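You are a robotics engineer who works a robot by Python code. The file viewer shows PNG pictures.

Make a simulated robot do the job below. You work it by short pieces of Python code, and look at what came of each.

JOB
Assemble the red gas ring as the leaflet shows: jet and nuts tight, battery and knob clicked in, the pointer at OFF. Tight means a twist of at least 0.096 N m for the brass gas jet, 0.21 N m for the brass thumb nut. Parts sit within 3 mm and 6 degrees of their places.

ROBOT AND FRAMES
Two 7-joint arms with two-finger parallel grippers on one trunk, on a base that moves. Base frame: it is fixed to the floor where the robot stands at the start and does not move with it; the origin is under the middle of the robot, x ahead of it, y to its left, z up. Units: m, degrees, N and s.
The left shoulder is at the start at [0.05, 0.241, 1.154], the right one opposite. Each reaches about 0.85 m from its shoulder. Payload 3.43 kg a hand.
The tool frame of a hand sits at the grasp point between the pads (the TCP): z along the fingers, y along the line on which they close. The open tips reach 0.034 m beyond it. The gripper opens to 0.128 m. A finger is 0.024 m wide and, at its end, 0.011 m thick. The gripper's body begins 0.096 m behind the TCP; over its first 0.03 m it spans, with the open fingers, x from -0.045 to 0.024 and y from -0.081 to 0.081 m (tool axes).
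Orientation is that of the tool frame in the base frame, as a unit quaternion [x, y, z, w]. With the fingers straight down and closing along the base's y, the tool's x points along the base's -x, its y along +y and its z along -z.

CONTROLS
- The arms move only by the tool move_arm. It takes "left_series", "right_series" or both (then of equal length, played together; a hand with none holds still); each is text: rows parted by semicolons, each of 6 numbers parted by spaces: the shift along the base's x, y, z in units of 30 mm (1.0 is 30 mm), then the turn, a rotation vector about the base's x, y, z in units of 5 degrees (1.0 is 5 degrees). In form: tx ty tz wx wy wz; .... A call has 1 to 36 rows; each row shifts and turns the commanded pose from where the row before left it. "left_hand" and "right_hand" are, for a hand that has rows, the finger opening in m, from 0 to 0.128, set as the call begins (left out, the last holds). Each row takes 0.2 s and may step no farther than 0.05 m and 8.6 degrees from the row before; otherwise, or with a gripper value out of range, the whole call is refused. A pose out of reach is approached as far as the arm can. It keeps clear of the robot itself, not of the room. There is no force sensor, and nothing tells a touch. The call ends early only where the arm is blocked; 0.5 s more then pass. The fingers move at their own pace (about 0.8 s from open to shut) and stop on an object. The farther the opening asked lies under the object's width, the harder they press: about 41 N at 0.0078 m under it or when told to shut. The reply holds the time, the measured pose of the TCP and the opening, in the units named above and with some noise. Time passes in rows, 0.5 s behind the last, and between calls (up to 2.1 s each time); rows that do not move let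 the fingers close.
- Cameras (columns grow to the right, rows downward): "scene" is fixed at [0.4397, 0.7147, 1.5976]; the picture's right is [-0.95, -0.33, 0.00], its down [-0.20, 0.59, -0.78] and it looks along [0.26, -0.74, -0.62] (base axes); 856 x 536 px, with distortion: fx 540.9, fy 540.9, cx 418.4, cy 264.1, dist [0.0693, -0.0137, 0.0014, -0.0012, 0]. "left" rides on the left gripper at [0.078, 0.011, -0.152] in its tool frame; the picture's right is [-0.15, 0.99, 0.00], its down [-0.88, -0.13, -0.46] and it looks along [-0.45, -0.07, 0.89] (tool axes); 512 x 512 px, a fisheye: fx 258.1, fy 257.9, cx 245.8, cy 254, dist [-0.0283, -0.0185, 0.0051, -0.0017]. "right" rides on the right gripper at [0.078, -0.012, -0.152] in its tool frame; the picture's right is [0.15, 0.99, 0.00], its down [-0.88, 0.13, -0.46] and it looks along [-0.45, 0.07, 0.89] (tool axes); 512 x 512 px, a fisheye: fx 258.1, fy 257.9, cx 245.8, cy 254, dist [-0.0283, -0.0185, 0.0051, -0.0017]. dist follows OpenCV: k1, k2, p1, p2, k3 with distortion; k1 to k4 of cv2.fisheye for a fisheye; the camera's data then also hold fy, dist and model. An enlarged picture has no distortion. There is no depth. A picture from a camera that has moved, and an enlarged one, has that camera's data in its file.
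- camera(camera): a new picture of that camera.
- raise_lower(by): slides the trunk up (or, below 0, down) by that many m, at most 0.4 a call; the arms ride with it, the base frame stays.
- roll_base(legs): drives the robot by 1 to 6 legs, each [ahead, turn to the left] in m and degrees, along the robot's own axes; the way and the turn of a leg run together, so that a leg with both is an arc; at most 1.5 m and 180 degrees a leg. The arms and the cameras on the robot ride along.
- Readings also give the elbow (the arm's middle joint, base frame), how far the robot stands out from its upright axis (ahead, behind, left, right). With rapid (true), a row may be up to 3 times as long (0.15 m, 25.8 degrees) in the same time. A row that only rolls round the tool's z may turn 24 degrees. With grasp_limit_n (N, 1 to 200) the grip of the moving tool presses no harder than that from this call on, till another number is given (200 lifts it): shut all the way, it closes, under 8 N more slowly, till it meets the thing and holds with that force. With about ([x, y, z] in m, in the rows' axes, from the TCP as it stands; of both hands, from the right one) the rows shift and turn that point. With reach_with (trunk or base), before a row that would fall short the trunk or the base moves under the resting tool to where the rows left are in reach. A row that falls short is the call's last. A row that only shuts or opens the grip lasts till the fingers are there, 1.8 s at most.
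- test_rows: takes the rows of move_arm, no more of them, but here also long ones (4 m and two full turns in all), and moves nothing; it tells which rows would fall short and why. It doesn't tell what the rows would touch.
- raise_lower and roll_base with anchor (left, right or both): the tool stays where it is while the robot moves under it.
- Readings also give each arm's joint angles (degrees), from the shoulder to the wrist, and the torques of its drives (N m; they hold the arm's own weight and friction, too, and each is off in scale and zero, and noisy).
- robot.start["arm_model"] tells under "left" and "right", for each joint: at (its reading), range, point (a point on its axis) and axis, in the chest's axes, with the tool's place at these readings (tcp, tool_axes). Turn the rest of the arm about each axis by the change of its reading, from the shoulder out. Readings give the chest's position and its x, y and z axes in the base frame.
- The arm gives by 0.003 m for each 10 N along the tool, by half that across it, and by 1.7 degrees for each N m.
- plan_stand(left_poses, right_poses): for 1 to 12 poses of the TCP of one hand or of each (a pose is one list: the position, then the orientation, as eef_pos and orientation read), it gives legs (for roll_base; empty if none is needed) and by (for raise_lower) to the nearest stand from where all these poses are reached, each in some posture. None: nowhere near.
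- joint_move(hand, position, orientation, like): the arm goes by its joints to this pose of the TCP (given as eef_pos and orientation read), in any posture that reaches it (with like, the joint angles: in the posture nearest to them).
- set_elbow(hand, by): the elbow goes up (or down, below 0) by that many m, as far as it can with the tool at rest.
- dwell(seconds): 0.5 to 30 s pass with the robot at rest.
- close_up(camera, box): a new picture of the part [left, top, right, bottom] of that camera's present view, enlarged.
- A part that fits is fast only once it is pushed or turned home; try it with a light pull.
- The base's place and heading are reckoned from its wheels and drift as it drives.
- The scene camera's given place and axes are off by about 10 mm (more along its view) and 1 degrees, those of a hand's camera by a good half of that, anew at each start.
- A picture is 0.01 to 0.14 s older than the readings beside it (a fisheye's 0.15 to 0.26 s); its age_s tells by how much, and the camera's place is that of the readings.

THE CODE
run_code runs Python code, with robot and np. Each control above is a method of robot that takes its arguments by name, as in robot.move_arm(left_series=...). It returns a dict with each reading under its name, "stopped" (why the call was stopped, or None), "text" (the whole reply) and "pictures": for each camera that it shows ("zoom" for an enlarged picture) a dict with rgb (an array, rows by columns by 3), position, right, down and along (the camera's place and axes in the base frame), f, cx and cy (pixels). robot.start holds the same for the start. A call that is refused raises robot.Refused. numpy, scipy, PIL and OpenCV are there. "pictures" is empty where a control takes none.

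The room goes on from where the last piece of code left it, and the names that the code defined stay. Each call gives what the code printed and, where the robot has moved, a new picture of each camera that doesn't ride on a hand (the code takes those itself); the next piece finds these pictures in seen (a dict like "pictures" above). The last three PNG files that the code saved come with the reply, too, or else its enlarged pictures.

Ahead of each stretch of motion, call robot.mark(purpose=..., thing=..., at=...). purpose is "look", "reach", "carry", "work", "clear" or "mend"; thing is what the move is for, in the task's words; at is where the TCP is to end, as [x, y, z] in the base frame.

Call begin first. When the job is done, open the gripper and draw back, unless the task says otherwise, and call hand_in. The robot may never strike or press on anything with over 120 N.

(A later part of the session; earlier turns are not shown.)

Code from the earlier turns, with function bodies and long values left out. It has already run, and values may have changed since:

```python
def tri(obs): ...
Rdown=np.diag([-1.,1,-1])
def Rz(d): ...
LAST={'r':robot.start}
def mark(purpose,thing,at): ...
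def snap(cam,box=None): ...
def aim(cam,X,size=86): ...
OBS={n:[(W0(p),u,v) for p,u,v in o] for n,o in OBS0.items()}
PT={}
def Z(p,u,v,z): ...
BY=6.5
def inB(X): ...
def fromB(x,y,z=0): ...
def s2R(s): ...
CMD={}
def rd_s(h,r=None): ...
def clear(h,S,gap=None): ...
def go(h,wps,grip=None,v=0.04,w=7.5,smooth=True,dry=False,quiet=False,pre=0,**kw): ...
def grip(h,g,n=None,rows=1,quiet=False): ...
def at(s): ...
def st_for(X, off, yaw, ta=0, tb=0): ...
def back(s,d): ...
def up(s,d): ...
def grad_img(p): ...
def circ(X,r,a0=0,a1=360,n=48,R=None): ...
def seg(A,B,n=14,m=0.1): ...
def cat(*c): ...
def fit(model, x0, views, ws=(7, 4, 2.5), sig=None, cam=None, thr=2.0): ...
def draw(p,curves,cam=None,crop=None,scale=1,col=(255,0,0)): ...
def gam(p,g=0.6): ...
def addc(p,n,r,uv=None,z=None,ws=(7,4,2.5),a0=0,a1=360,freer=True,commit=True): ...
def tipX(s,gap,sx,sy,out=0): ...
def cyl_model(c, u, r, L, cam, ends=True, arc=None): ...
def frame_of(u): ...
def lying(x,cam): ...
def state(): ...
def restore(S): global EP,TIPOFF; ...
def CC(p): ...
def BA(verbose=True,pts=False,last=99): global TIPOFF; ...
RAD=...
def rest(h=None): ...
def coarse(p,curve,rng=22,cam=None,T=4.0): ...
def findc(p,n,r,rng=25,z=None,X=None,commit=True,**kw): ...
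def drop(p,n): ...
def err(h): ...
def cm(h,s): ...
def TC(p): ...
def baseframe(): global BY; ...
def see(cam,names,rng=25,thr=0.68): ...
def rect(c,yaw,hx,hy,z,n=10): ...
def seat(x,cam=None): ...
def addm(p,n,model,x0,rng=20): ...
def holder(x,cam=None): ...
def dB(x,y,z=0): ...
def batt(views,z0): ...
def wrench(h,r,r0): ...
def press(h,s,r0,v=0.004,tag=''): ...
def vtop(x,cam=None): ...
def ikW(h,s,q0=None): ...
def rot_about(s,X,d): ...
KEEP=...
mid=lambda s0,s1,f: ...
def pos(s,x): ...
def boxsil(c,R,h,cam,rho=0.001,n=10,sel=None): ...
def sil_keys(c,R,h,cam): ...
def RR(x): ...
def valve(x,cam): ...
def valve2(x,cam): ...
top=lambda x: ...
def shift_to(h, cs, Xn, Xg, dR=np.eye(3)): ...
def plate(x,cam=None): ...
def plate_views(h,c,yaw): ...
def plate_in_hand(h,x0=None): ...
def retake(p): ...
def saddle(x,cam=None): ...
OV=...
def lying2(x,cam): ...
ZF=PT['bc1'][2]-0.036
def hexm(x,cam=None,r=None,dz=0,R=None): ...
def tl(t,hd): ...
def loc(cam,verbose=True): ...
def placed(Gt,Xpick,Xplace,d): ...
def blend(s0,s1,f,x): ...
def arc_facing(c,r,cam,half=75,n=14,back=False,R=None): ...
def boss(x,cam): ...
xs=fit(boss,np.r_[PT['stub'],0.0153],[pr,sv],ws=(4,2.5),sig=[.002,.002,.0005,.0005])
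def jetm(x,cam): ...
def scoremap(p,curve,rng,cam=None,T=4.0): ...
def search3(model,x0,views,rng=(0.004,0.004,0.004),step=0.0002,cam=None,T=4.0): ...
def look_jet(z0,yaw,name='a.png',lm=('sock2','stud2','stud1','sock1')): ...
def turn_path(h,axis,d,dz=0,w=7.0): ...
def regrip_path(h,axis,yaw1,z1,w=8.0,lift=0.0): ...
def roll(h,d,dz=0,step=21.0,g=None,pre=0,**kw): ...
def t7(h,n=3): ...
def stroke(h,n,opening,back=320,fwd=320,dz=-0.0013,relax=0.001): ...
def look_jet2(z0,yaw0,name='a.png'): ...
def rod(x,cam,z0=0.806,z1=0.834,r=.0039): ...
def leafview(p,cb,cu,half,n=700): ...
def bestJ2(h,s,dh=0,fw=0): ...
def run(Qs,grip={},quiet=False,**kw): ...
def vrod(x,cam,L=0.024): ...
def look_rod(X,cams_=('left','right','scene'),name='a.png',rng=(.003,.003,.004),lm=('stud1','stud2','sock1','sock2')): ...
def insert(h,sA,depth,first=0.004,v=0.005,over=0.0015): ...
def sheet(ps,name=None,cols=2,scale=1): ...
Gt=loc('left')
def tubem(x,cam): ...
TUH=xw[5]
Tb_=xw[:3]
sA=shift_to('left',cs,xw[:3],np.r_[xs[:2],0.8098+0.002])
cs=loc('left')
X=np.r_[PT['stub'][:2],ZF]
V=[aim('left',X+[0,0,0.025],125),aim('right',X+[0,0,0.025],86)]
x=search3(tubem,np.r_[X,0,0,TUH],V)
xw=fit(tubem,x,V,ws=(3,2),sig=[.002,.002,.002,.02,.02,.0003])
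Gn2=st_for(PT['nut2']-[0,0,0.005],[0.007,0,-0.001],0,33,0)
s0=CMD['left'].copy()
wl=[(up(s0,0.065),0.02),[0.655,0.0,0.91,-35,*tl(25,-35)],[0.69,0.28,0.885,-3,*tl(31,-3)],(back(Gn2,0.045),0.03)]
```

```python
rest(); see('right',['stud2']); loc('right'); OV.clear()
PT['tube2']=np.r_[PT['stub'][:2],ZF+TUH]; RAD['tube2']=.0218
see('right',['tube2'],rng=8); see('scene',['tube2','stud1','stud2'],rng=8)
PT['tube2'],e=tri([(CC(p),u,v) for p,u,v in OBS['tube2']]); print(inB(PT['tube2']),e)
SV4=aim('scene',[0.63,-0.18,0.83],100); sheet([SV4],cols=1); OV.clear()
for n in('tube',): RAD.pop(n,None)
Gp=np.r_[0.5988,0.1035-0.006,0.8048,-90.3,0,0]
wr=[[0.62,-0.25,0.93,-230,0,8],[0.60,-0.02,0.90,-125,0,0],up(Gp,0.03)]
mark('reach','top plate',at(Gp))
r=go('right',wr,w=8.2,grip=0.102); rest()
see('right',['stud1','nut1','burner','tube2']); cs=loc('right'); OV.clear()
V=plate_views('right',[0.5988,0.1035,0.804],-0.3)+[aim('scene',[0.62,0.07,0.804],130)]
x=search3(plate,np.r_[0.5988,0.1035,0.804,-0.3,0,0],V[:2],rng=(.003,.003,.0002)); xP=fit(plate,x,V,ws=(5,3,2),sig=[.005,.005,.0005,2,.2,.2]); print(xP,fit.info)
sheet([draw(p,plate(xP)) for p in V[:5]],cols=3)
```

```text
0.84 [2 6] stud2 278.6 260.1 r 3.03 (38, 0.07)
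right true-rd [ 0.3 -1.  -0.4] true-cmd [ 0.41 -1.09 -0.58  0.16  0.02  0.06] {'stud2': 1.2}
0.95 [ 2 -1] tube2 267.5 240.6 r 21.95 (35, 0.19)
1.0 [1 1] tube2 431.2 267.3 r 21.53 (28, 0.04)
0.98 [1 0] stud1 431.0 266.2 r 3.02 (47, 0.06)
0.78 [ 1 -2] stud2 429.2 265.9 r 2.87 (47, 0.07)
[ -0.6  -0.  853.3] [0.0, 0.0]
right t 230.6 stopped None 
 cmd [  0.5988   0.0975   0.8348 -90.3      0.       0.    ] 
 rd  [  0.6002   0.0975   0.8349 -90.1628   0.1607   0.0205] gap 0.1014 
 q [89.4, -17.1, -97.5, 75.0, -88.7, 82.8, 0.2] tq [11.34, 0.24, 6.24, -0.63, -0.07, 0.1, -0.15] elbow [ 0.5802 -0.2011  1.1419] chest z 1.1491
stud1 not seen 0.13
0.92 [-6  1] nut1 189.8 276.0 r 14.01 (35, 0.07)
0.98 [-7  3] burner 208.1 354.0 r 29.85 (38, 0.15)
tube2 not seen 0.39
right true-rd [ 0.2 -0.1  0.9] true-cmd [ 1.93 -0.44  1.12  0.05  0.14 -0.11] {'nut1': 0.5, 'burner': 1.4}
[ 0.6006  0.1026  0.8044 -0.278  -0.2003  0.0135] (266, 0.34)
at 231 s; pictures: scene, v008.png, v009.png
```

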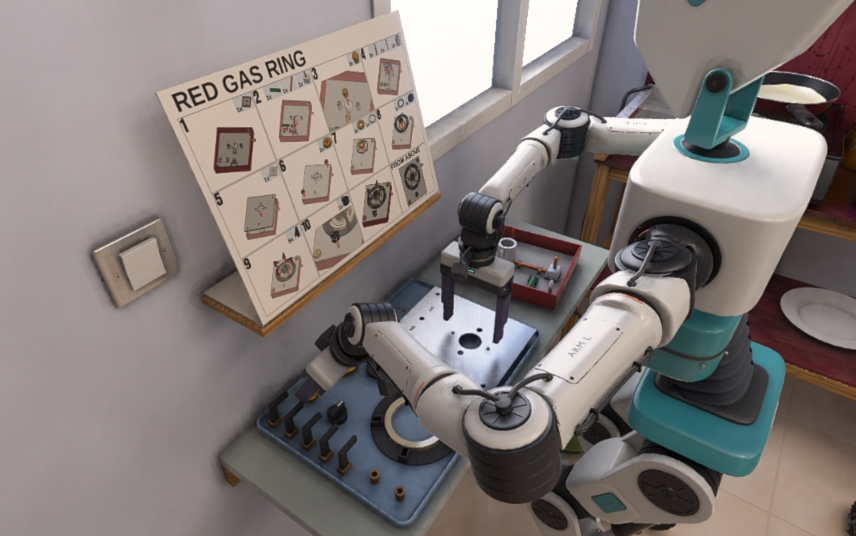

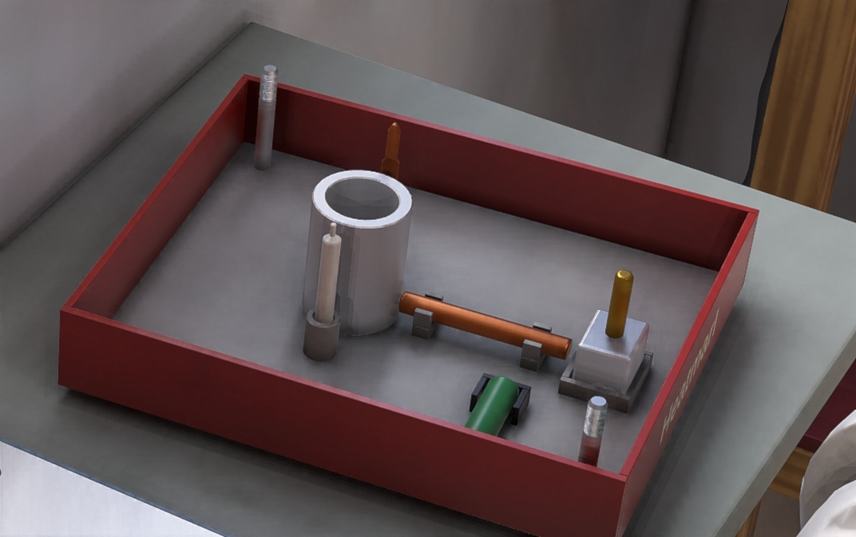

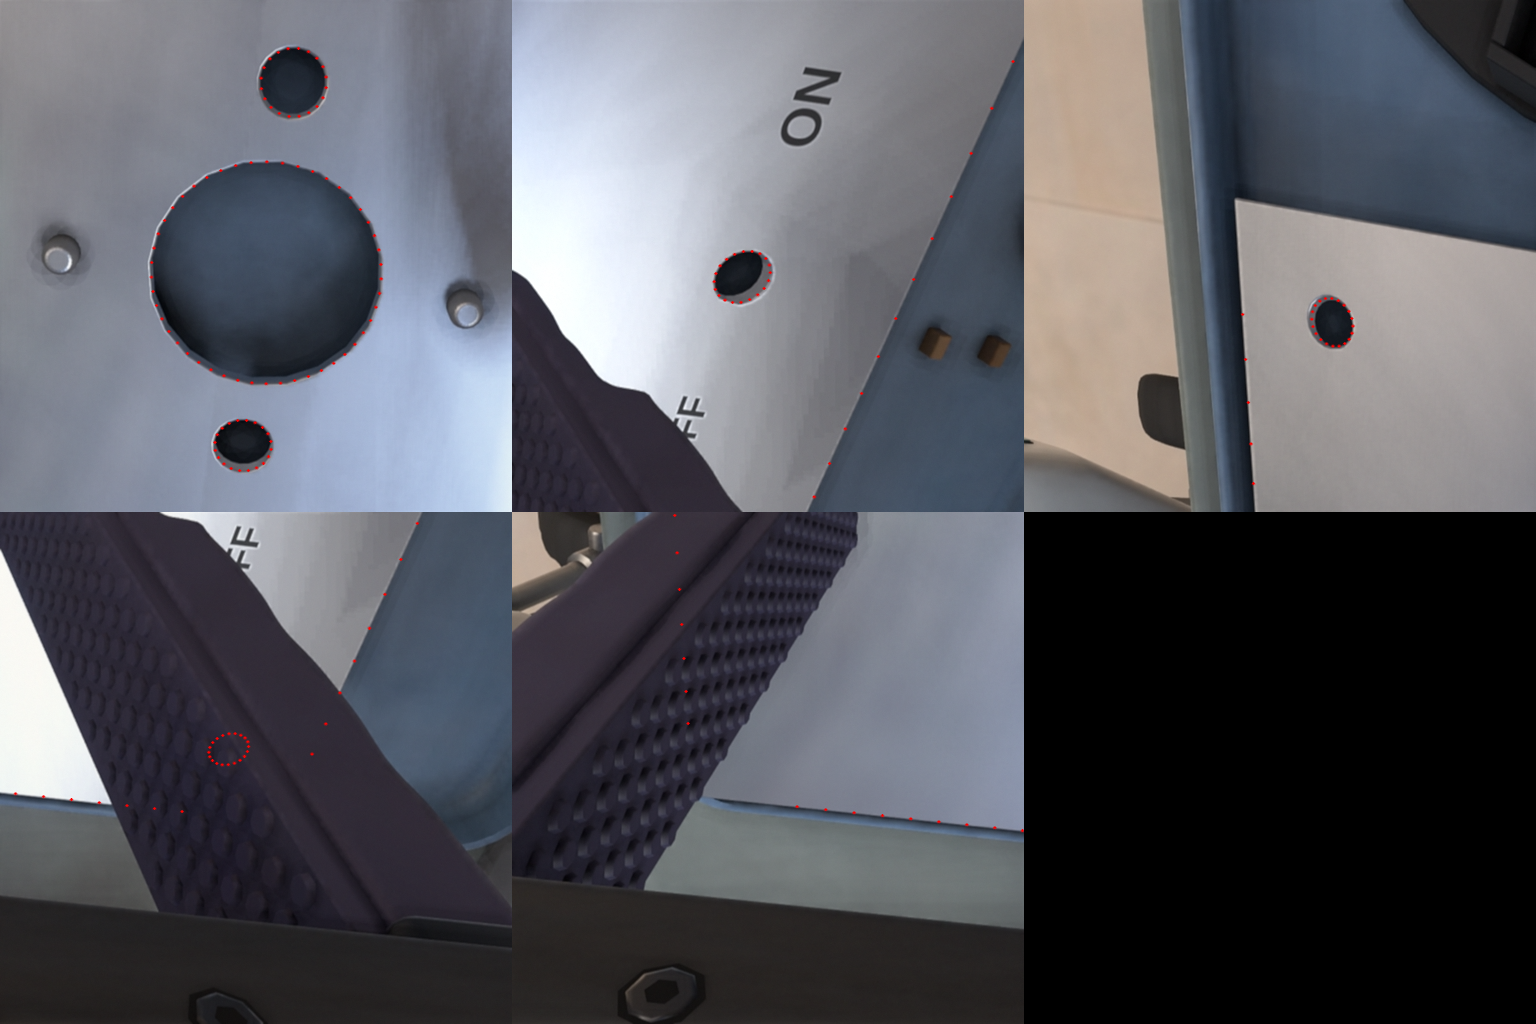

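```python
ps=snap('scene'); pr=snap('right'); pl=snap('left')
sheet([ps],cols=1,scale=2)
sheet([pr,pl],cols=2,scale=1.5)
print(LAST['r']['text'])
print([k for k in KEEP])
import glob; print(sorted(glob.glob('*.png'))[:60])
```

```text
time: 231.1
left_eef_pos: [0.8175, 0.1755, 0.8647]
left_orientation: [0.121, 0.951, -0.037, 0.281]
left_finger_gap: 0.0566
left_joint angles: [76.6, 86.9, -92.3, 110.7, -115.8, 47.2, -143.5]
left_joint torques: [7.3, 1.67, 6.67, 1.55, -0.29, -0.3, -0.04]
left_elbow: [0.463, 0.3846, 1.1386]
right_eef_pos: [0.6053, -0.0583, 0.869]
right_orientation: [0.793, 0.609, 0.0, 0.0]
right_finger_gap: 0.1014
right_joint angles: [89.4, -17.0, -97.5, 75.0, -88.7, 82.8, 0.2]
right_joint torques: [12.16, 0.81, 6.07, -0.36, -0.16, 0.06, -0.07]
right_elbow: [0.5111, -0.3397, 1.1434]
trunk travel left (down, up): [-0.32, 0.081]
robot x, y, heading: [0.2203, -0.1174, -16.7]
stands out: [0.516, 0.28, 0.608, 0.304]
chest position: [0.2213, -0.1189, 1.1491]
chest axes: [[0.9574, -0.2887, 0.0], [0.2887, 0.9574, 0.0], [0.0, 0.0, 1.0]]
['pr12', 'pr34', 'pr5', 'knob', 'cap', 'ring', 'pr_top']
['a.png', 'b.png', 'base.png', 'c.png', 'd.png', 'e.png', 'leaf.png', 'tray.png', 'v001.png', 'v002.png', 'v003.png', 'v004.png', 'v005.png', 'v006.png', 'v007.png', 'v008.png', 'v009.png', 'v010.png', 'v011.png']
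at 231 s; pictures: v010.png, v011.png
```

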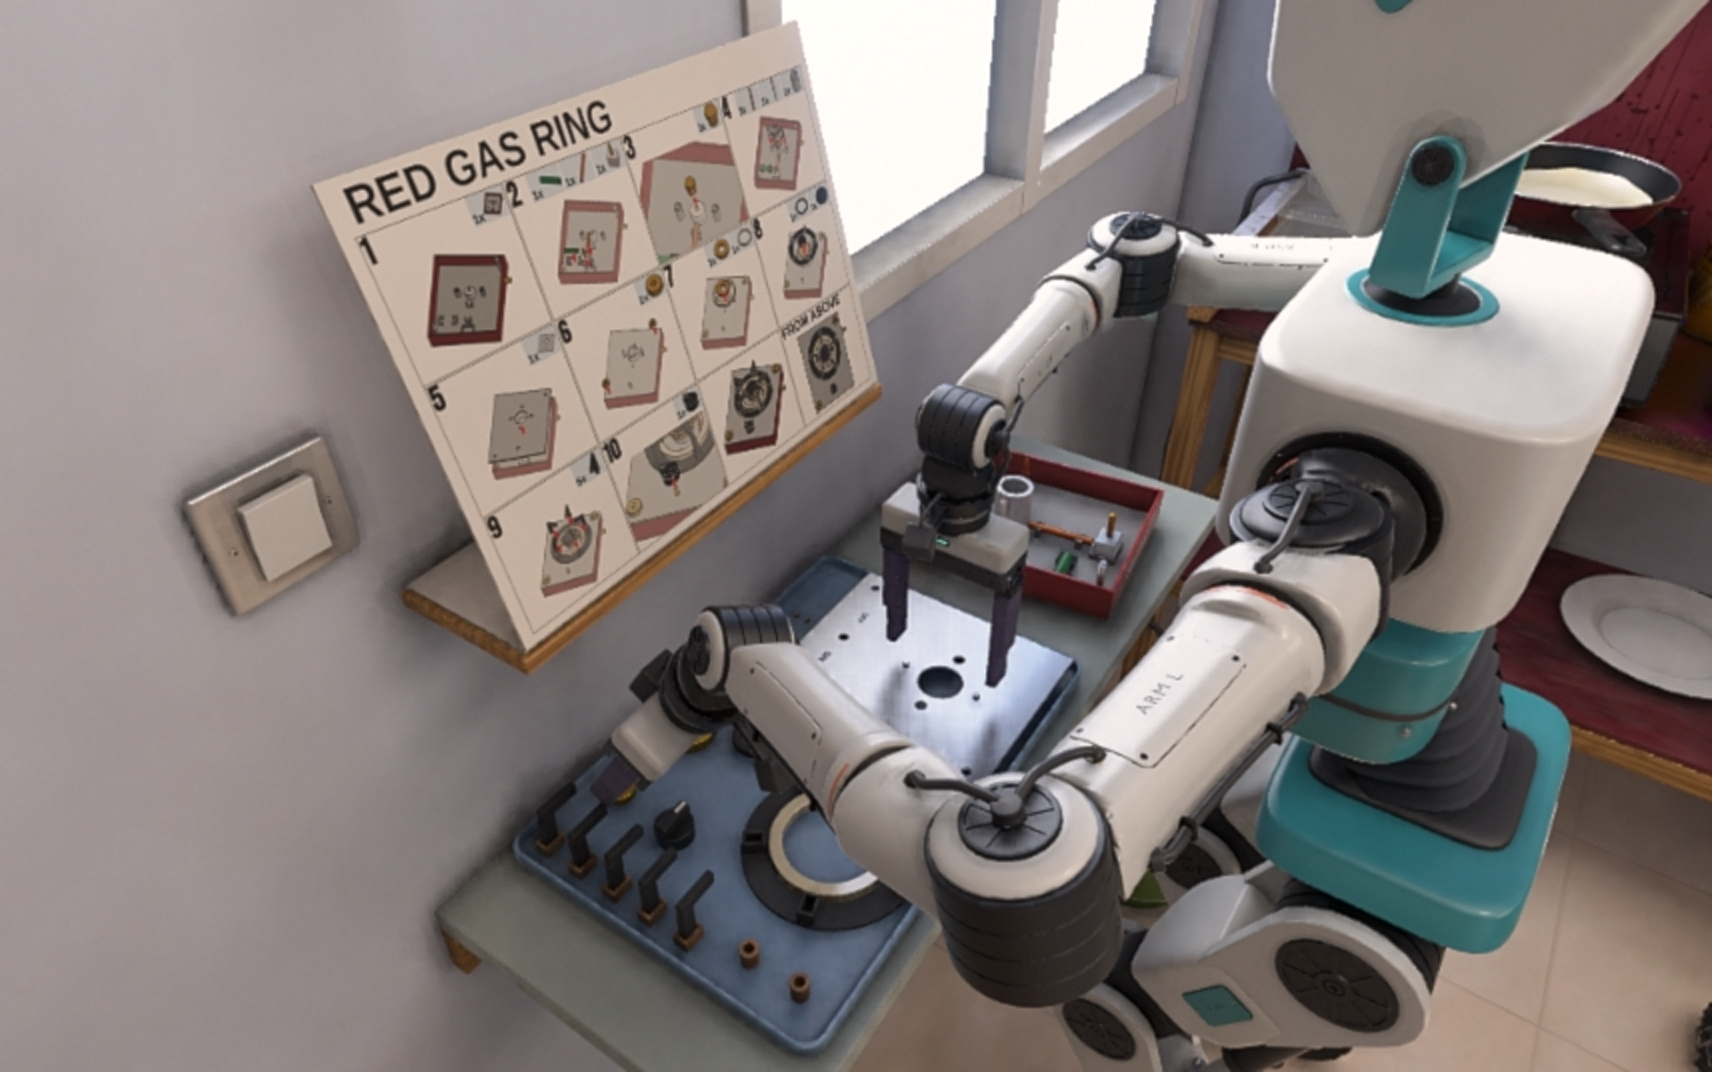

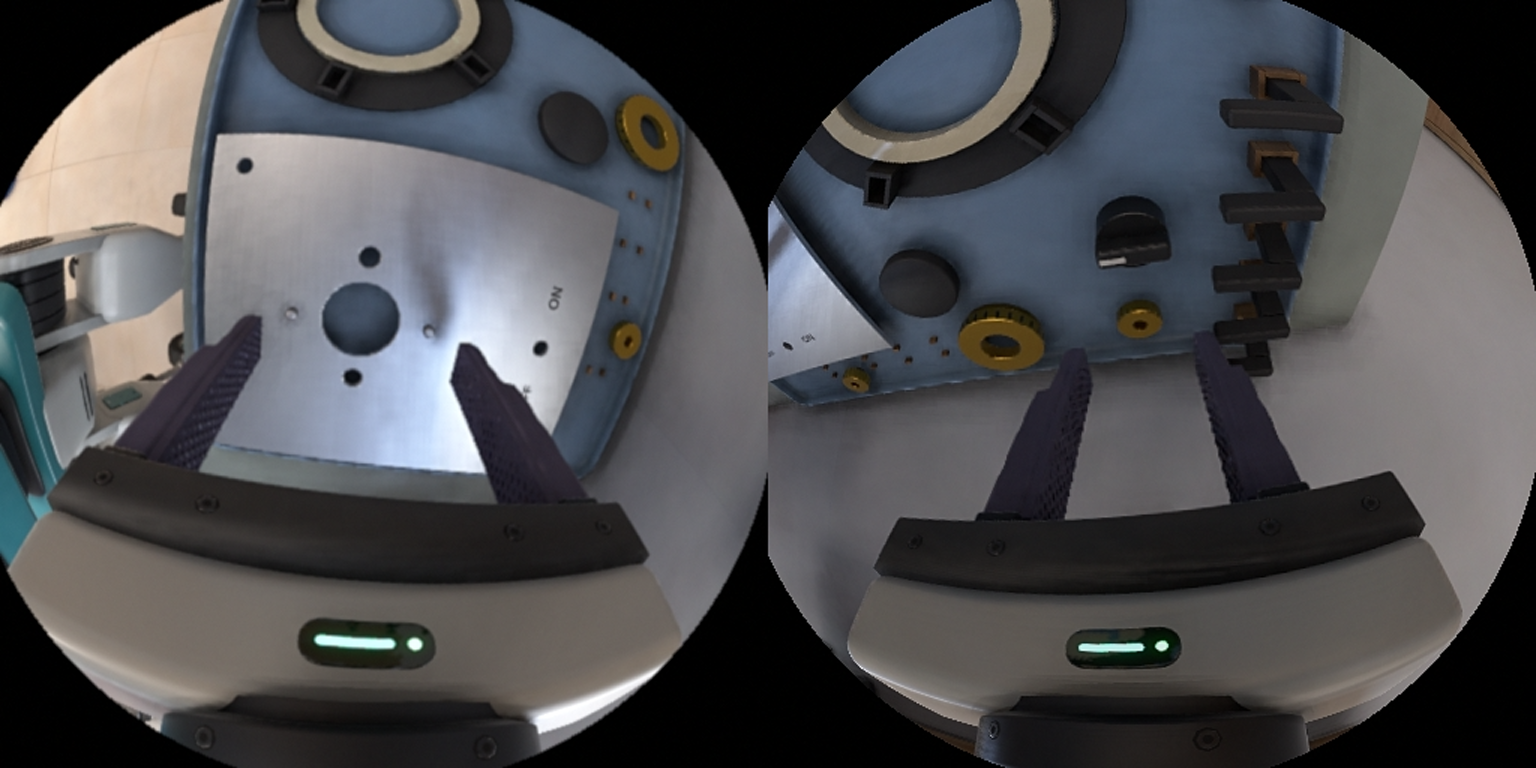

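```python
s=np.array([0.5988,0.0982,0.8048,-90.3,0,0])
go('right',[s],v=0.012,dry=True)
mark('reach','top plate',at(s))
r0=LAST['r']
r=go('right',[up(s,0.006),(s,0.004)],v=0.015); r=rest()
print(rd_s('right'),wrench('right',r,r0))
PYAW=90
x,V,cam=plate_in_hand('right',np.array([0.0,-0.005,-0.0015,0,0,0]))
sheet([draw(p,plate(x),cam=cam) for p in V],cols=3,scale=0.8)
```

```text
rows 5 clear {'table': 25} every row is in reach
right t 232.4 stopped None 
 cmd [  0.5988   0.0982   0.8048 -90.3      0.       0.    ] 
 rd  [  0.5992   0.097    0.8043 -90.2537   0.       0.    ] gap 0.1014 
 q [86.4, -17.7, -100.4, 73.6, -90.7, 80.2, -0.1] tq [11.19, -0.74, 5.96, -0.43, -0.14, -0.09, -0.12] elbow [ 0.5772 -0.2013  1.1276] chest z 1.1491
[  0.5992   0.097    0.8043 -90.2537   0.       0.    ] [-0.3  0.6 -0.9]
plate in hand [-0.4218 -5.2188 -1.0428 -0.3139 -0.3812 -0.0661] (40, 0.1)
at 233 s; pictures: scene, v012.png
```

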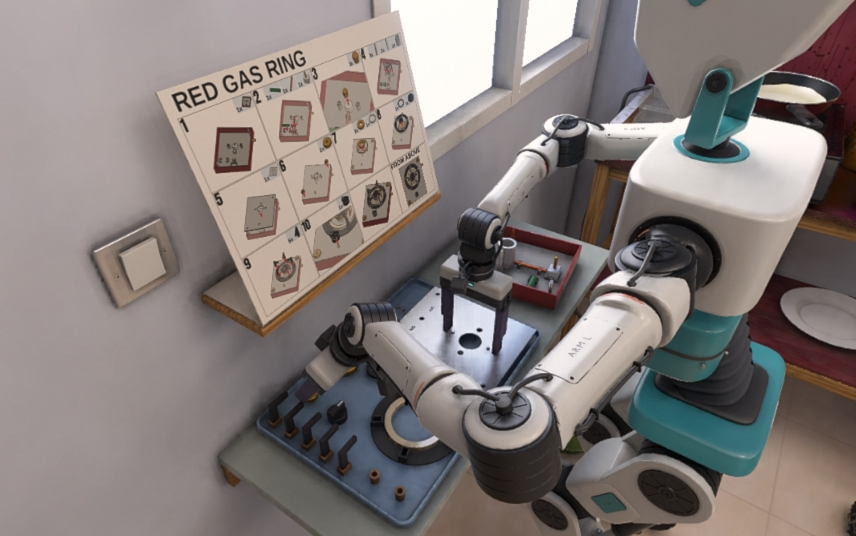

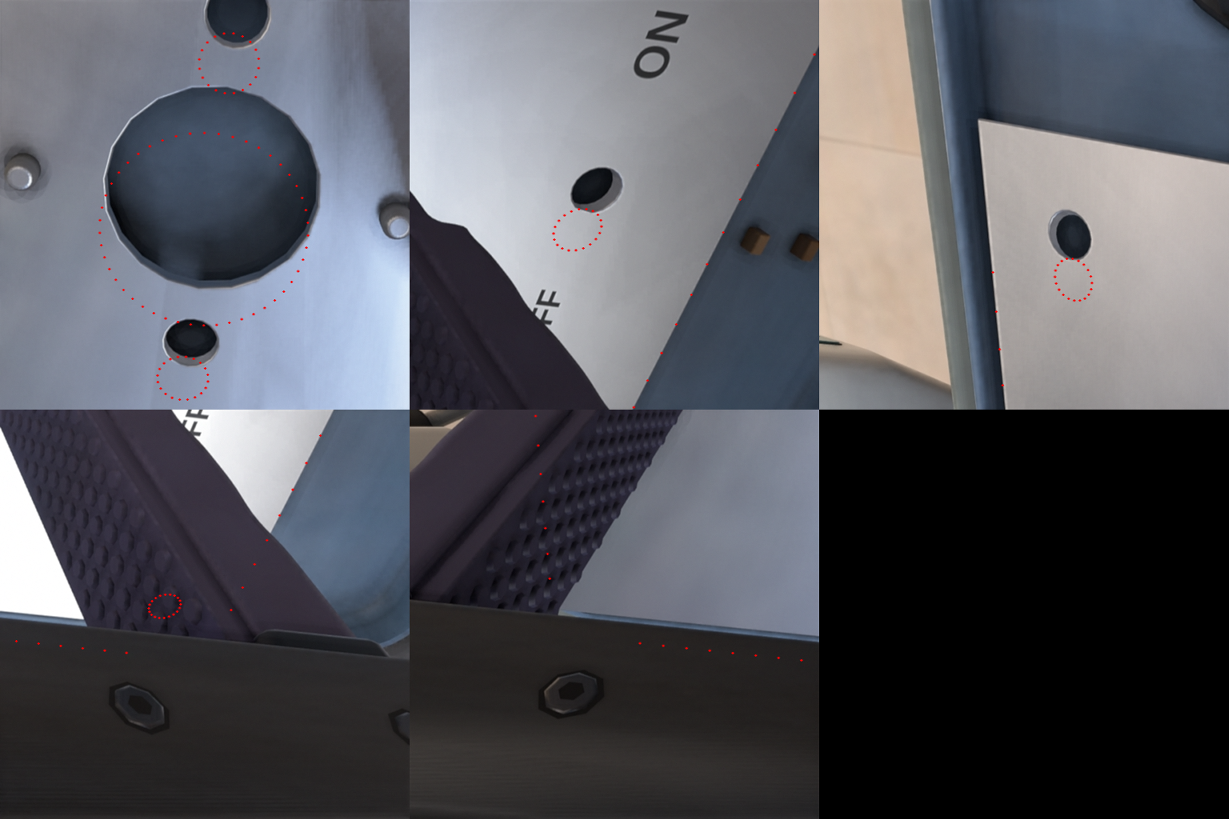

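```python
def plate2(x,cam=None):
    R=RR(x); F=lambda u,v:x[:3]+R@np.array([u,v,0])/1000
    return cat(circ(F(0,0),.0231,R=R),circ(F(0,38),.0061,n=20,R=R),circ(F(0,-38),.0061,n=20,R=R),circ(F(118,0),.0056,n=20,R=R),circ(F(-77,85),.0046,n=20,R=R),
               seg(F(-97,104.6),F(153,104.6),30),seg(F(-97,-10),F(-97,104.6),20),seg(F(153,-20),F(153,104.6),20))
def pih(x0):
    s=rd_s('right'); c=s[:3]+Rz(s[3]+90)@x0[:3]
    V=[aim('right',c+Rz(s[3]+90)@np.array([u,v,0])/1000,sz) for u,v,sz in((0,0,120),(118,0,86),(-77,85,86),(130,85,86),(20,100,100))]
    Rt=Rdown.T@Rz(90)
    def cam(p):
        q=TC(p); M=Rt.T
        for k in('position','right','down','along'): q[k]=M@q[k]
        return q
    x=fit(plate2,x0,V,ws=(12,6,3,2),cam=cam,sig=[.005]*3+[5]*3); print('plate in hand',x*[1000,1000,1000,1,1,1],fit.info); return x,V,cam
x,V,cam=pih(np.array([0.0,0.005,-0.0015,0,0,0]))
sheet([draw(p,plate2(x),cam=cam) for p in V],cols=3,scale=0.8)
```

```text
plate in hand [ 0.1672  4.8409 -0.6957  0.0326 -0.5294  0.0861] (105, 0.28)
at 233 s; pictures: v013.png
```

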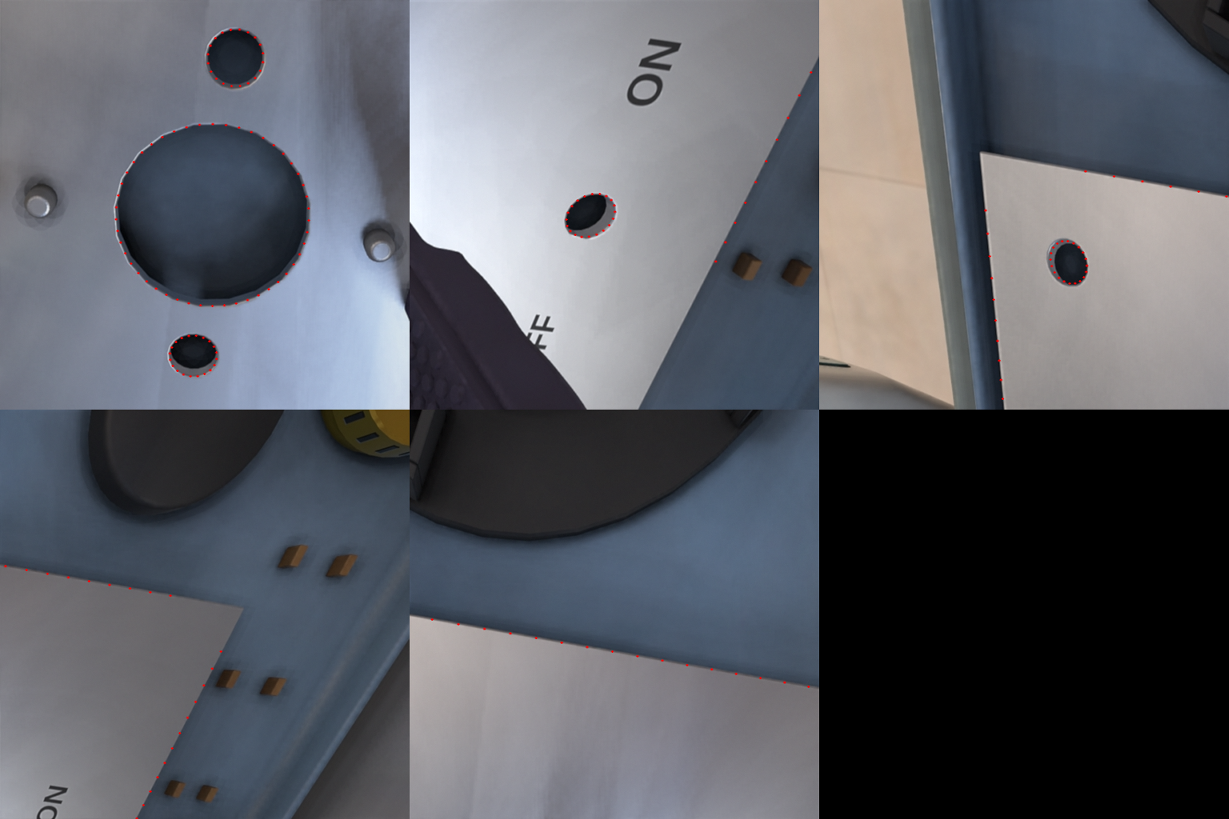

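```python
mark('carry','top plate',at(up(CMD['right'],0.04)))
r0=grip('right',0.0,n=41)
r=go('right',[(up(CMD['right'],0.006),0.006),CMD['right']+[0,-0.004,0.04,0,0,0]],v=0.017); r=rest()
print(wrench('right',r,r0))
x,V,cam=pih(np.array([0.0,0.005,-0.001,0,0,0]))
sheet([draw(p,plate2(x),cam=cam) for p in V],cols=3,scale=0.8)
```

```text
right t 234.0 stopped None 
 cmd [  0.5988   0.0982   0.8048 -90.3      0.       0.    ] 
 rd  [  0.5994   0.0971   0.8044 -90.2537   0.       0.    ] gap 0.0873 
 q [86.4, -17.7, -100.3, 73.6, -90.7, 80.2, -0.2] tq [11.92, -0.35, 5.81, -0.12, -0.05, 0.0, -0.1] elbow [ 0.5772 -0.2013  1.1276] chest z 1.1491
right t 235.5 stopped None 
 cmd [  0.5988   0.0942   0.8448 -90.3      0.       0.    ] 
 rd  [  0.5995   0.0922   0.8435 -90.2537  -0.1608  -0.0204] gap 0.0873 
 q [90.3, -16.3, -96.7, 76.0, -87.9, 83.6, 0.4] tq [13.14, -0.17, 7.57, -0.61, -0.19, 0.04, -0.14] elbow [ 0.5772 -0.2021  1.1472] chest z 1.1491
[0.7 0.2 3.8]
plate in hand [-0.1305  4.8354 -0.8476  0.0189 -0.5646  0.0696] (112, 0.28)
at 236 s; pictures: scene, v014.png
```

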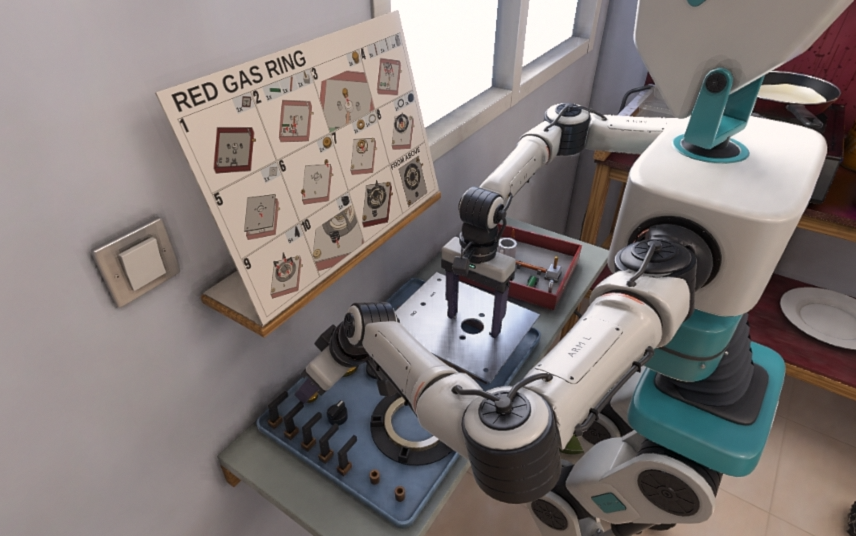

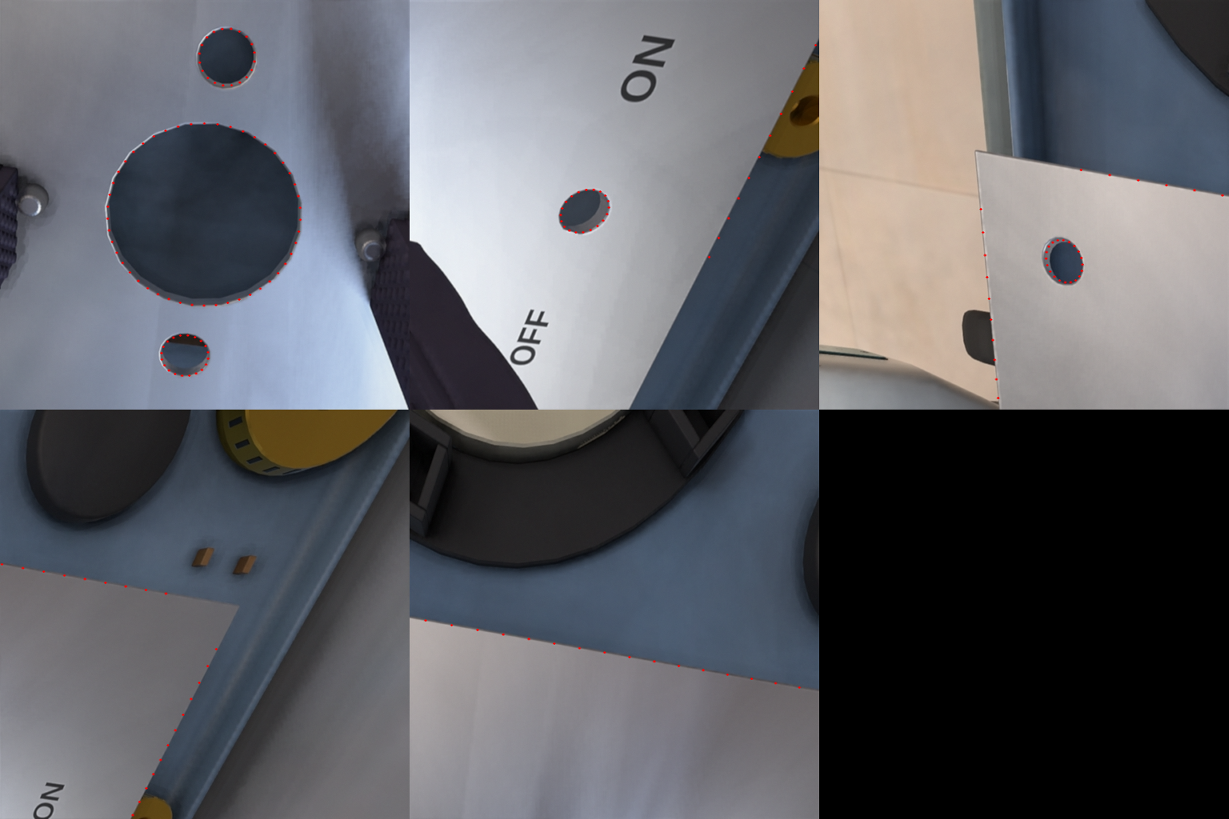

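```python
xh=x.copy()
yawF=BY-180-90-xh[3]
def tool_for_plate(C,yaw): 
    return np.r_[np.array(C)-Rz(yaw+90)@xh[:3],yaw,0,0]
sH=tool_for_plate(fromB(0,0,0.883),yawF); print(sH)
wps=[[0.605,0.05,0.888,-106,0,0],[0.618,-0.03,0.897,-150,0,0],[0.645,-0.12,0.897,-215,0,0],[0.663,-0.168,0.894,-255,0,0],(cm('right',sH),0.01)]
Q=go('right',wps,v=0.02,w=7.0,dry=True)
for s in Q[::2]:
    Cn=np.array([s[:3]+Rz(s[3]+90)@(xh[:3]+np.array([u,v,-3])/1000) for u,v in((153,105),(153,-105),(-97,105),(-97,-105))])
    print(np.round(s[:4],3),'a',Cn[:,0].min().round(3),Cn[:,0].max().round(3),'b',Cn[:,1].min().round(3),Cn[:,1].max().round(3),'z',Cn[0,2].round(3),ikW('right',s)[0])
```

```text
[   0.6655   -0.1765    0.8838 -263.4481    0.        0.    ]
rows 28 clear {'shelf': 5, 'leaf1': 10} every row is in reach
[  0.599   0.094   0.845 -90.3  ] a 0.501 0.752 b -0.007 0.205 z 0.841 [ 91 -17 -97  76 -87  83   1]
[  0.601   0.08    0.859 -95.313] a 0.495 0.763 b -0.034 0.198 z 0.855 [ 93 -14 -97  79 -86  83   6]
[   0.605    0.052    0.884 -105.672] a 0.484 0.782 b -0.086 0.184 z 0.88 [ 97  -9 -95  85 -83  84  17]
[   0.609    0.026    0.891 -118.965] a 0.475 0.796 b -0.135 0.17 z 0.887 [ 98  -4 -95  90 -82  84  30]
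[   0.613    0.001    0.893 -132.847] a 0.474 0.8 b -0.176 0.148 z 0.89 [ 98   1 -96  94 -82  84  43]
[   0.617   -0.024    0.896 -146.729] a 0.48 0.793 b -0.206 0.118 z 0.892 [ 99   5 -96  97 -82  84  56]
[   0.622   -0.045    0.897 -160.611] a 0.496 0.777 b -0.222 0.083 z 0.893 [ 99   9 -96 100 -82  84  68]
[   0.628   -0.064    0.897 -174.494] a 0.519 0.752 b -0.226 0.043 z 0.893 [ 99  12 -97 101 -82  84  80]
[   0.634   -0.083    0.897 -188.376] a 0.513 0.757 b -0.25 0.028 z 0.893 [100  16 -97 103 -82  84  92]
[   0.64    -0.102    0.897 -202.258] a 0.489 0.778 b -0.285 0.025 z 0.893 [100  19 -98 104 -82  84 104]
[   0.646   -0.121    0.897 -216.14 ] a 0.475 0.792 b -0.309 0.016 z 0.893 [100  22 -98 105 -82  83 116]
[   0.652   -0.138    0.896 -230.022] a 0.47 0.797 b -0.32 0.001 z 0.892 [100  25 -99 105 -82  83 127]
[   0.658   -0.155    0.895 -243.904] a 0.477 0.794 b -0.321 -0.022 z 0.891 [ 101   27 -100  106  -82   83  139]
[   0.663   -0.17     0.89  -257.311] a 0.492 0.782 b -0.311 -0.051 z 0.886 [ 100   30 -100  106  -83   83  150]
[   0.664   -0.176    0.883 -263.448] a 0.5 0.773 b -0.303 -0.066 z 0.879 [ 100   31 -101  106  -84   82  156]
at 236 s; pictures: scene
```

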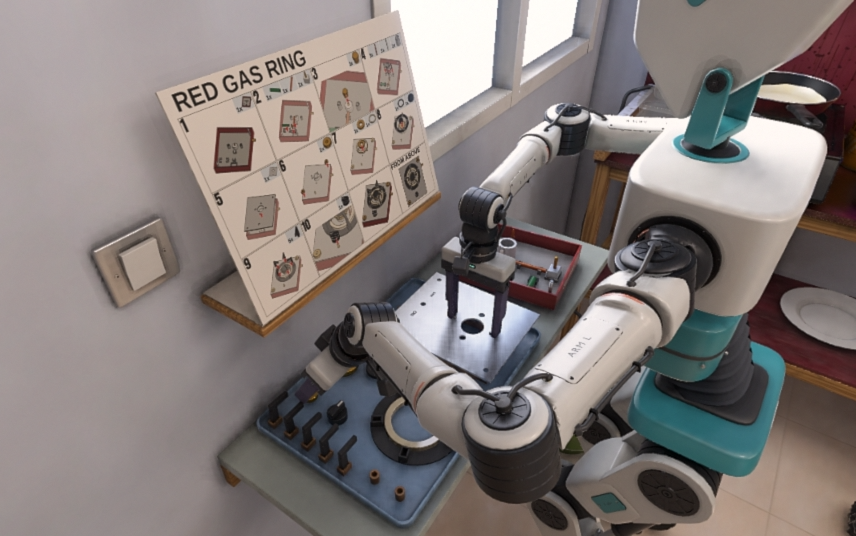

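```python
wps=[[0.595,0.055,0.886,-95,0,0],[0.598,-0.01,0.895,-115,0,0],[0.615,-0.07,0.897,-155,0,0],[0.645,-0.135,0.897,-215,0,0],[0.663,-0.170,0.894,-255,0,0],(cm('right',sH),0.01)]
Q=go('right',wps,v=0.022,w=7.0,dry=True)
for s in Q[::2]:
    Cn=np.array([s[:3]+Rz(s[3]+90)@(xh[:3]+np.array([u,v,-3])/1000) for u,v in((153,105),(153,-105),(-97,105),(-97,-105))])
    print(np.round(s[:4],3),'a',Cn[:,0].min().round(3),Cn[:,0].max().round(3),'b',Cn[:,1].min().round(3),'z',Cn[0,2].round(3),clear('right',[s]))
```

```text
rows 29 clear {'shelf': 29, 'leaf1': 33} every row is in reach
[  0.599   0.094   0.845 -90.3  ] a 0.501 0.752 b -0.007 z 0.841 {}
[  0.597   0.079   0.861 -92.105] a 0.497 0.754 b -0.027 z 0.857 {}
[  0.596   0.046   0.886 -98.224] a 0.485 0.763 b -0.075 z 0.882 {}
[   0.598    0.004    0.893 -110.988] a 0.471 0.78 b -0.144 z 0.889 {}
[   0.602   -0.025    0.895 -124.71 ] a 0.465 0.79 b -0.194 z 0.892 {'shelf': 36}
[   0.608   -0.045    0.896 -138.637] a 0.469 0.792 b -0.226 z 0.892 {'shelf': 30, 'leaf1': 33}
[   0.614   -0.066    0.897 -152.564] a 0.48 0.782 b -0.248 z 0.893 {}
[   0.621   -0.082    0.897 -166.491] a 0.501 0.763 b -0.254 z 0.893 {}
[   0.628   -0.098    0.897 -180.419] a 0.526 0.738 b -0.251 z 0.893 {}
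[   0.635   -0.113    0.897 -194.346] a 0.5 0.765 b -0.288 z 0.893 {}
[   0.642   -0.128    0.897 -208.273] a 0.481 0.784 b -0.314 z 0.893 {}
[   0.648   -0.141    0.896 -222.201] a 0.471 0.795 b -0.328 z 0.893 {}
[   0.655   -0.153    0.895 -236.128] a 0.472 0.796 b -0.33 z 0.892 {}
[   0.661   -0.166    0.894 -250.031] a 0.483 0.789 b -0.321 z 0.89 {}
[   0.663   -0.175    0.884 -262.138] a 0.498 0.775 b -0.305 z 0.881 {}
at 236 s; pictures: scene
```

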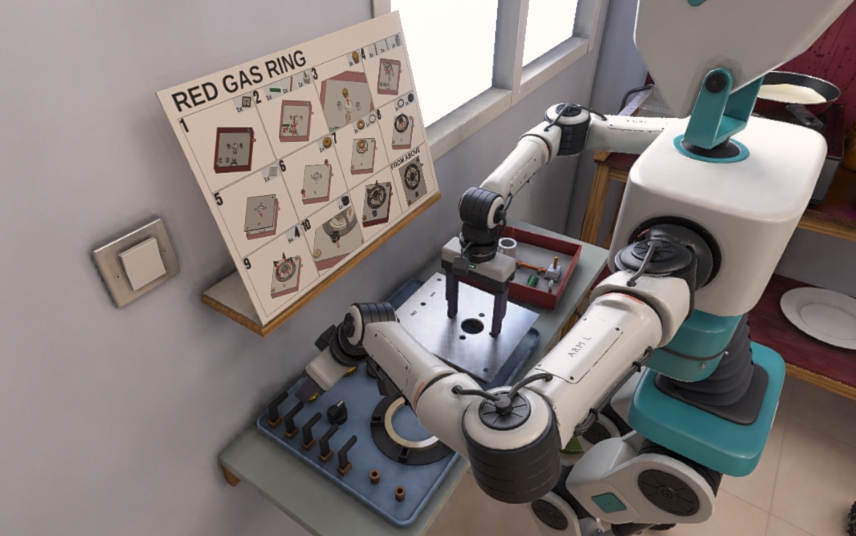

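```python
mark('carry','top plate',at(sH))
r=go('right',wps,v=0.022,w=7.0); r=rest()
x,V,cam=pih(xh)
sheet([draw(p,plate2(x),cam=cam) for p in V]+[snap('right')],cols=3,scale=1)
sheet([snap('scene',[440,200,620,330])],cols=1,scale=1.5)
```

```text
right t 242.2 stopped None 
 cmd [   0.6636   -0.1761    0.8827 -263.4481    0.        0.    ] 
 rd  [   0.6661   -0.1776    0.8833 -263.1653   -0.1289   -0.1895] gap 0.0873 
 q [100.4, 30.8, -101.5, 105.6, -82.9, 82.1, 154.5] tq [13.99, 0.01, 7.35, -1.51, -0.08, 0.15, -0.08] elbow [ 0.5546 -0.4522  1.1975] chest z 1.1479
plate in hand [-0.2052  4.9318 -0.9058 -0.078  -0.5527  0.076 ] (115, 0.25)
at 243 s; pictures: scene, v015.png, v016.png
```

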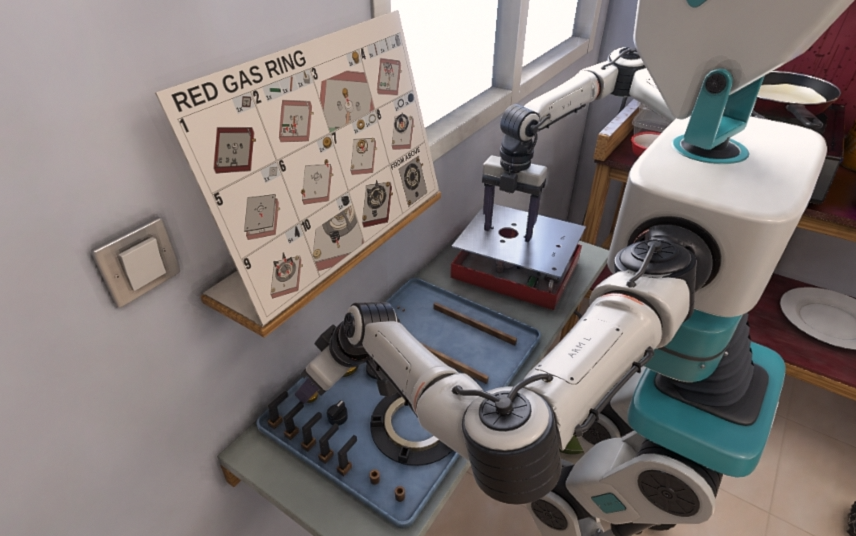

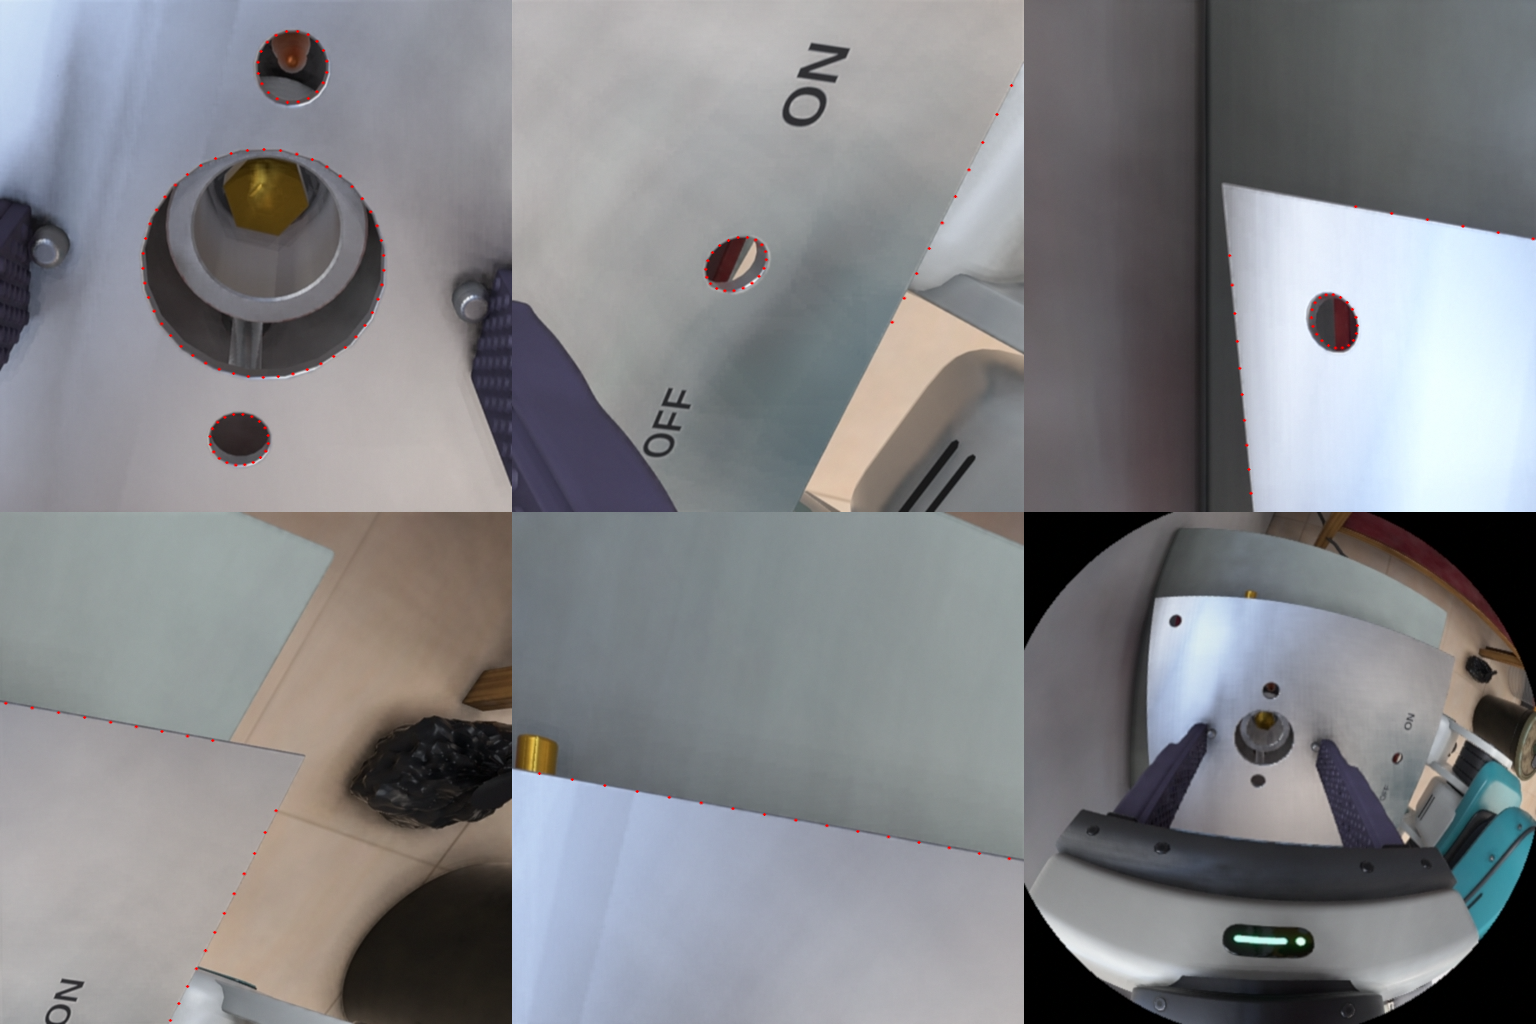

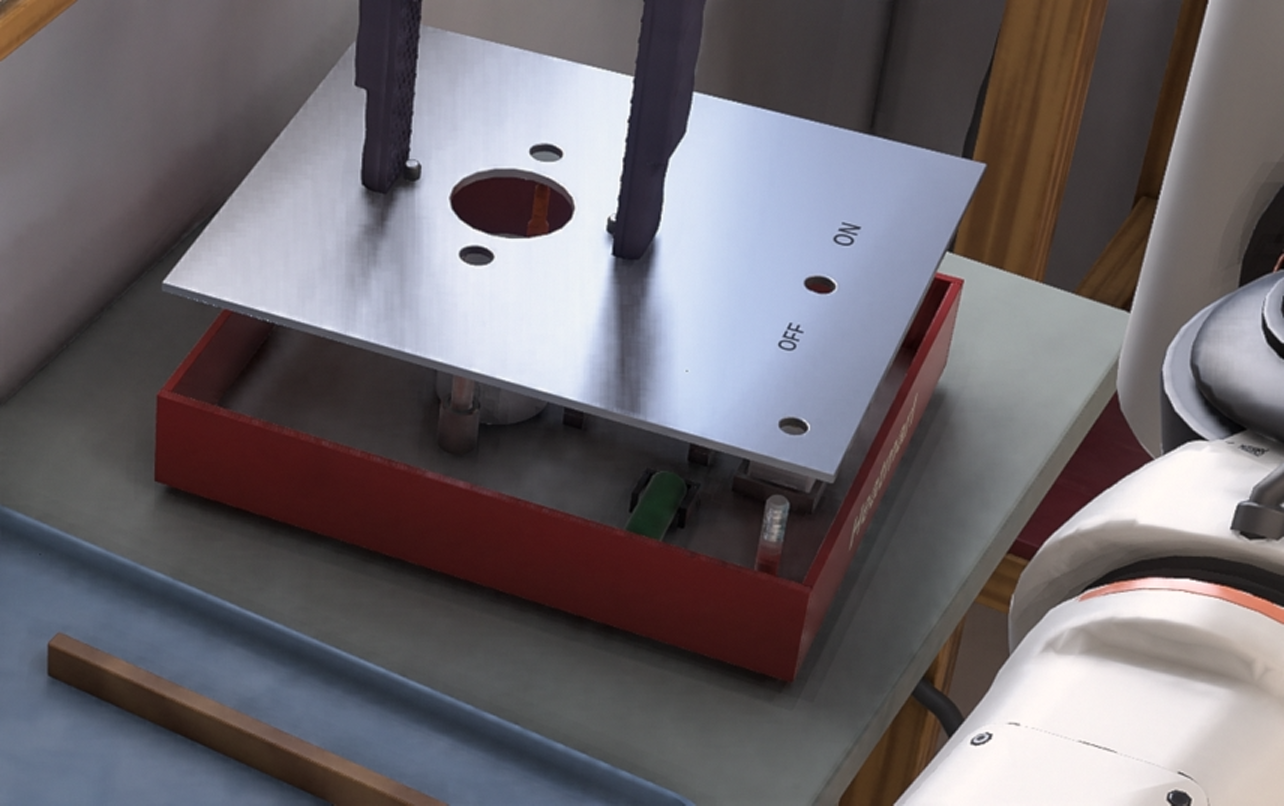

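```python
xh=x.copy()
def plate3(x,cam=None):
    R=RR(x); F=lambda u,v:x[:3]+R@np.array([u,v,0])/1000
    return cat(circ(F(0,0),.0231,R=R),circ(F(0,38),.0061,n=20,R=R),circ(F(0,-38),.0061,n=20,R=R),circ(F(118,0),.0056,n=20,R=R),circ(F(133,-85),.0046,n=20,R=R),
               seg(F(-97,104.6),F(153,104.6),30),seg(F(-97,-104.6),F(-97,104.6),20),seg(F(-97,-104.6),F(153,-104.6),30),seg(F(153,-104.6),F(153,104.6),20))
def plate_world(cs):
    R=s2R(cs)@Rdown.T@Rz(90); c=cs[:3]+R@xh[:3]; Rp=R@RR(xh); n=Rp[:,2]
    yaw=np.degrees(np.arctan2(Rp[1,0],Rp[0,0])); return np.r_[c,yaw,np.degrees(-n[1]),np.degrees(n[0])]
def rep(x):
    R=RR(x); print('centre',inB(x[:3]),'dyaw',round((x[3]-BY)%360-180,2),'tilt',x[4:].round(2),'| hole-stud1',inB(x[:3]+R@np.array([.133,-.085,0]))[:2]-inB(PT['stud1'])[:2],'hole-stud2',inB(x[:3]+R@np.array([-.077,.085,0]))[:2]-inB(PT['stud2'])[:2],'hole-stem',inB(x[:3]+R@np.array([.118,0,0]))[:2]-inB(PT['vs2'])[:2])
print(inB(PT['stud1']),inB(PT['stud2']),inB(PT['vs2']),inB(PT['tube2']))
OV.clear()
o=see('right',['tube2'],thr=0.4); cs=loc('right'); xw=plate_world(cs); rep(xw)
SV=[aim('scene',xw[:3]+Rz(xw[3])@np.array([u,v,0])/1000,90) for u,v in((-30,0),(100,-20))]
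xs=fit(plate3,xw,SV,ws=(8,4,2.5),sig=[.005,.005,.0002,3,.1,.1]); rep(xs); print(fit.info)
o=see('scene',['stud1'],thr=0.4); print(inB(Z(*[(p,u,v) for p,u,v in OBS['stud1']][-1],PT['stud1'][2])))
sheet([draw(p,plate3(xs)) for p in SV],cols=2); sheet(OV,cols=2,scale=2); OV.clear()
```

```text
[-133.    84.9  849.1] [ 77.1 -84.9 849.1] [-118.2   -0.7  850.7] [ -0.6  -0.  853.3]
0.66 [0 5] tube2 256.7 267.7 r 21.69 (19, 0.14)
right true-rd [-0.1 -0.3 -0.1] true-cmd [ 2.04 -2.21 -0.14  0.29 -0.02 -0.13] {'tube2': 0.3}
centre [  0.   -1.9 881.7] dyaw 0.19 tilt [0.43 0.01] | hole-stud1 [-0.3 -2.2] hole-stud2 [ 0.2 -1.7] hole-stem [ 0.2 -1.6]
centre [ -0.2  -0.8 881.6] dyaw 0.17 tilt [-0.29 -0.03] | hole-stud1 [-0.4 -1.1] hole-stud2 [ 0.  -0.7] hole-stem [ 0.  -0.5]
(363, 0.19)
0.64 [1 0] stud1 431.0 266.2 r 3.01 (40, 0.06)
[-133.4   84.8  849.1]
at 243 s; pictures: v017.png, v018.png
```

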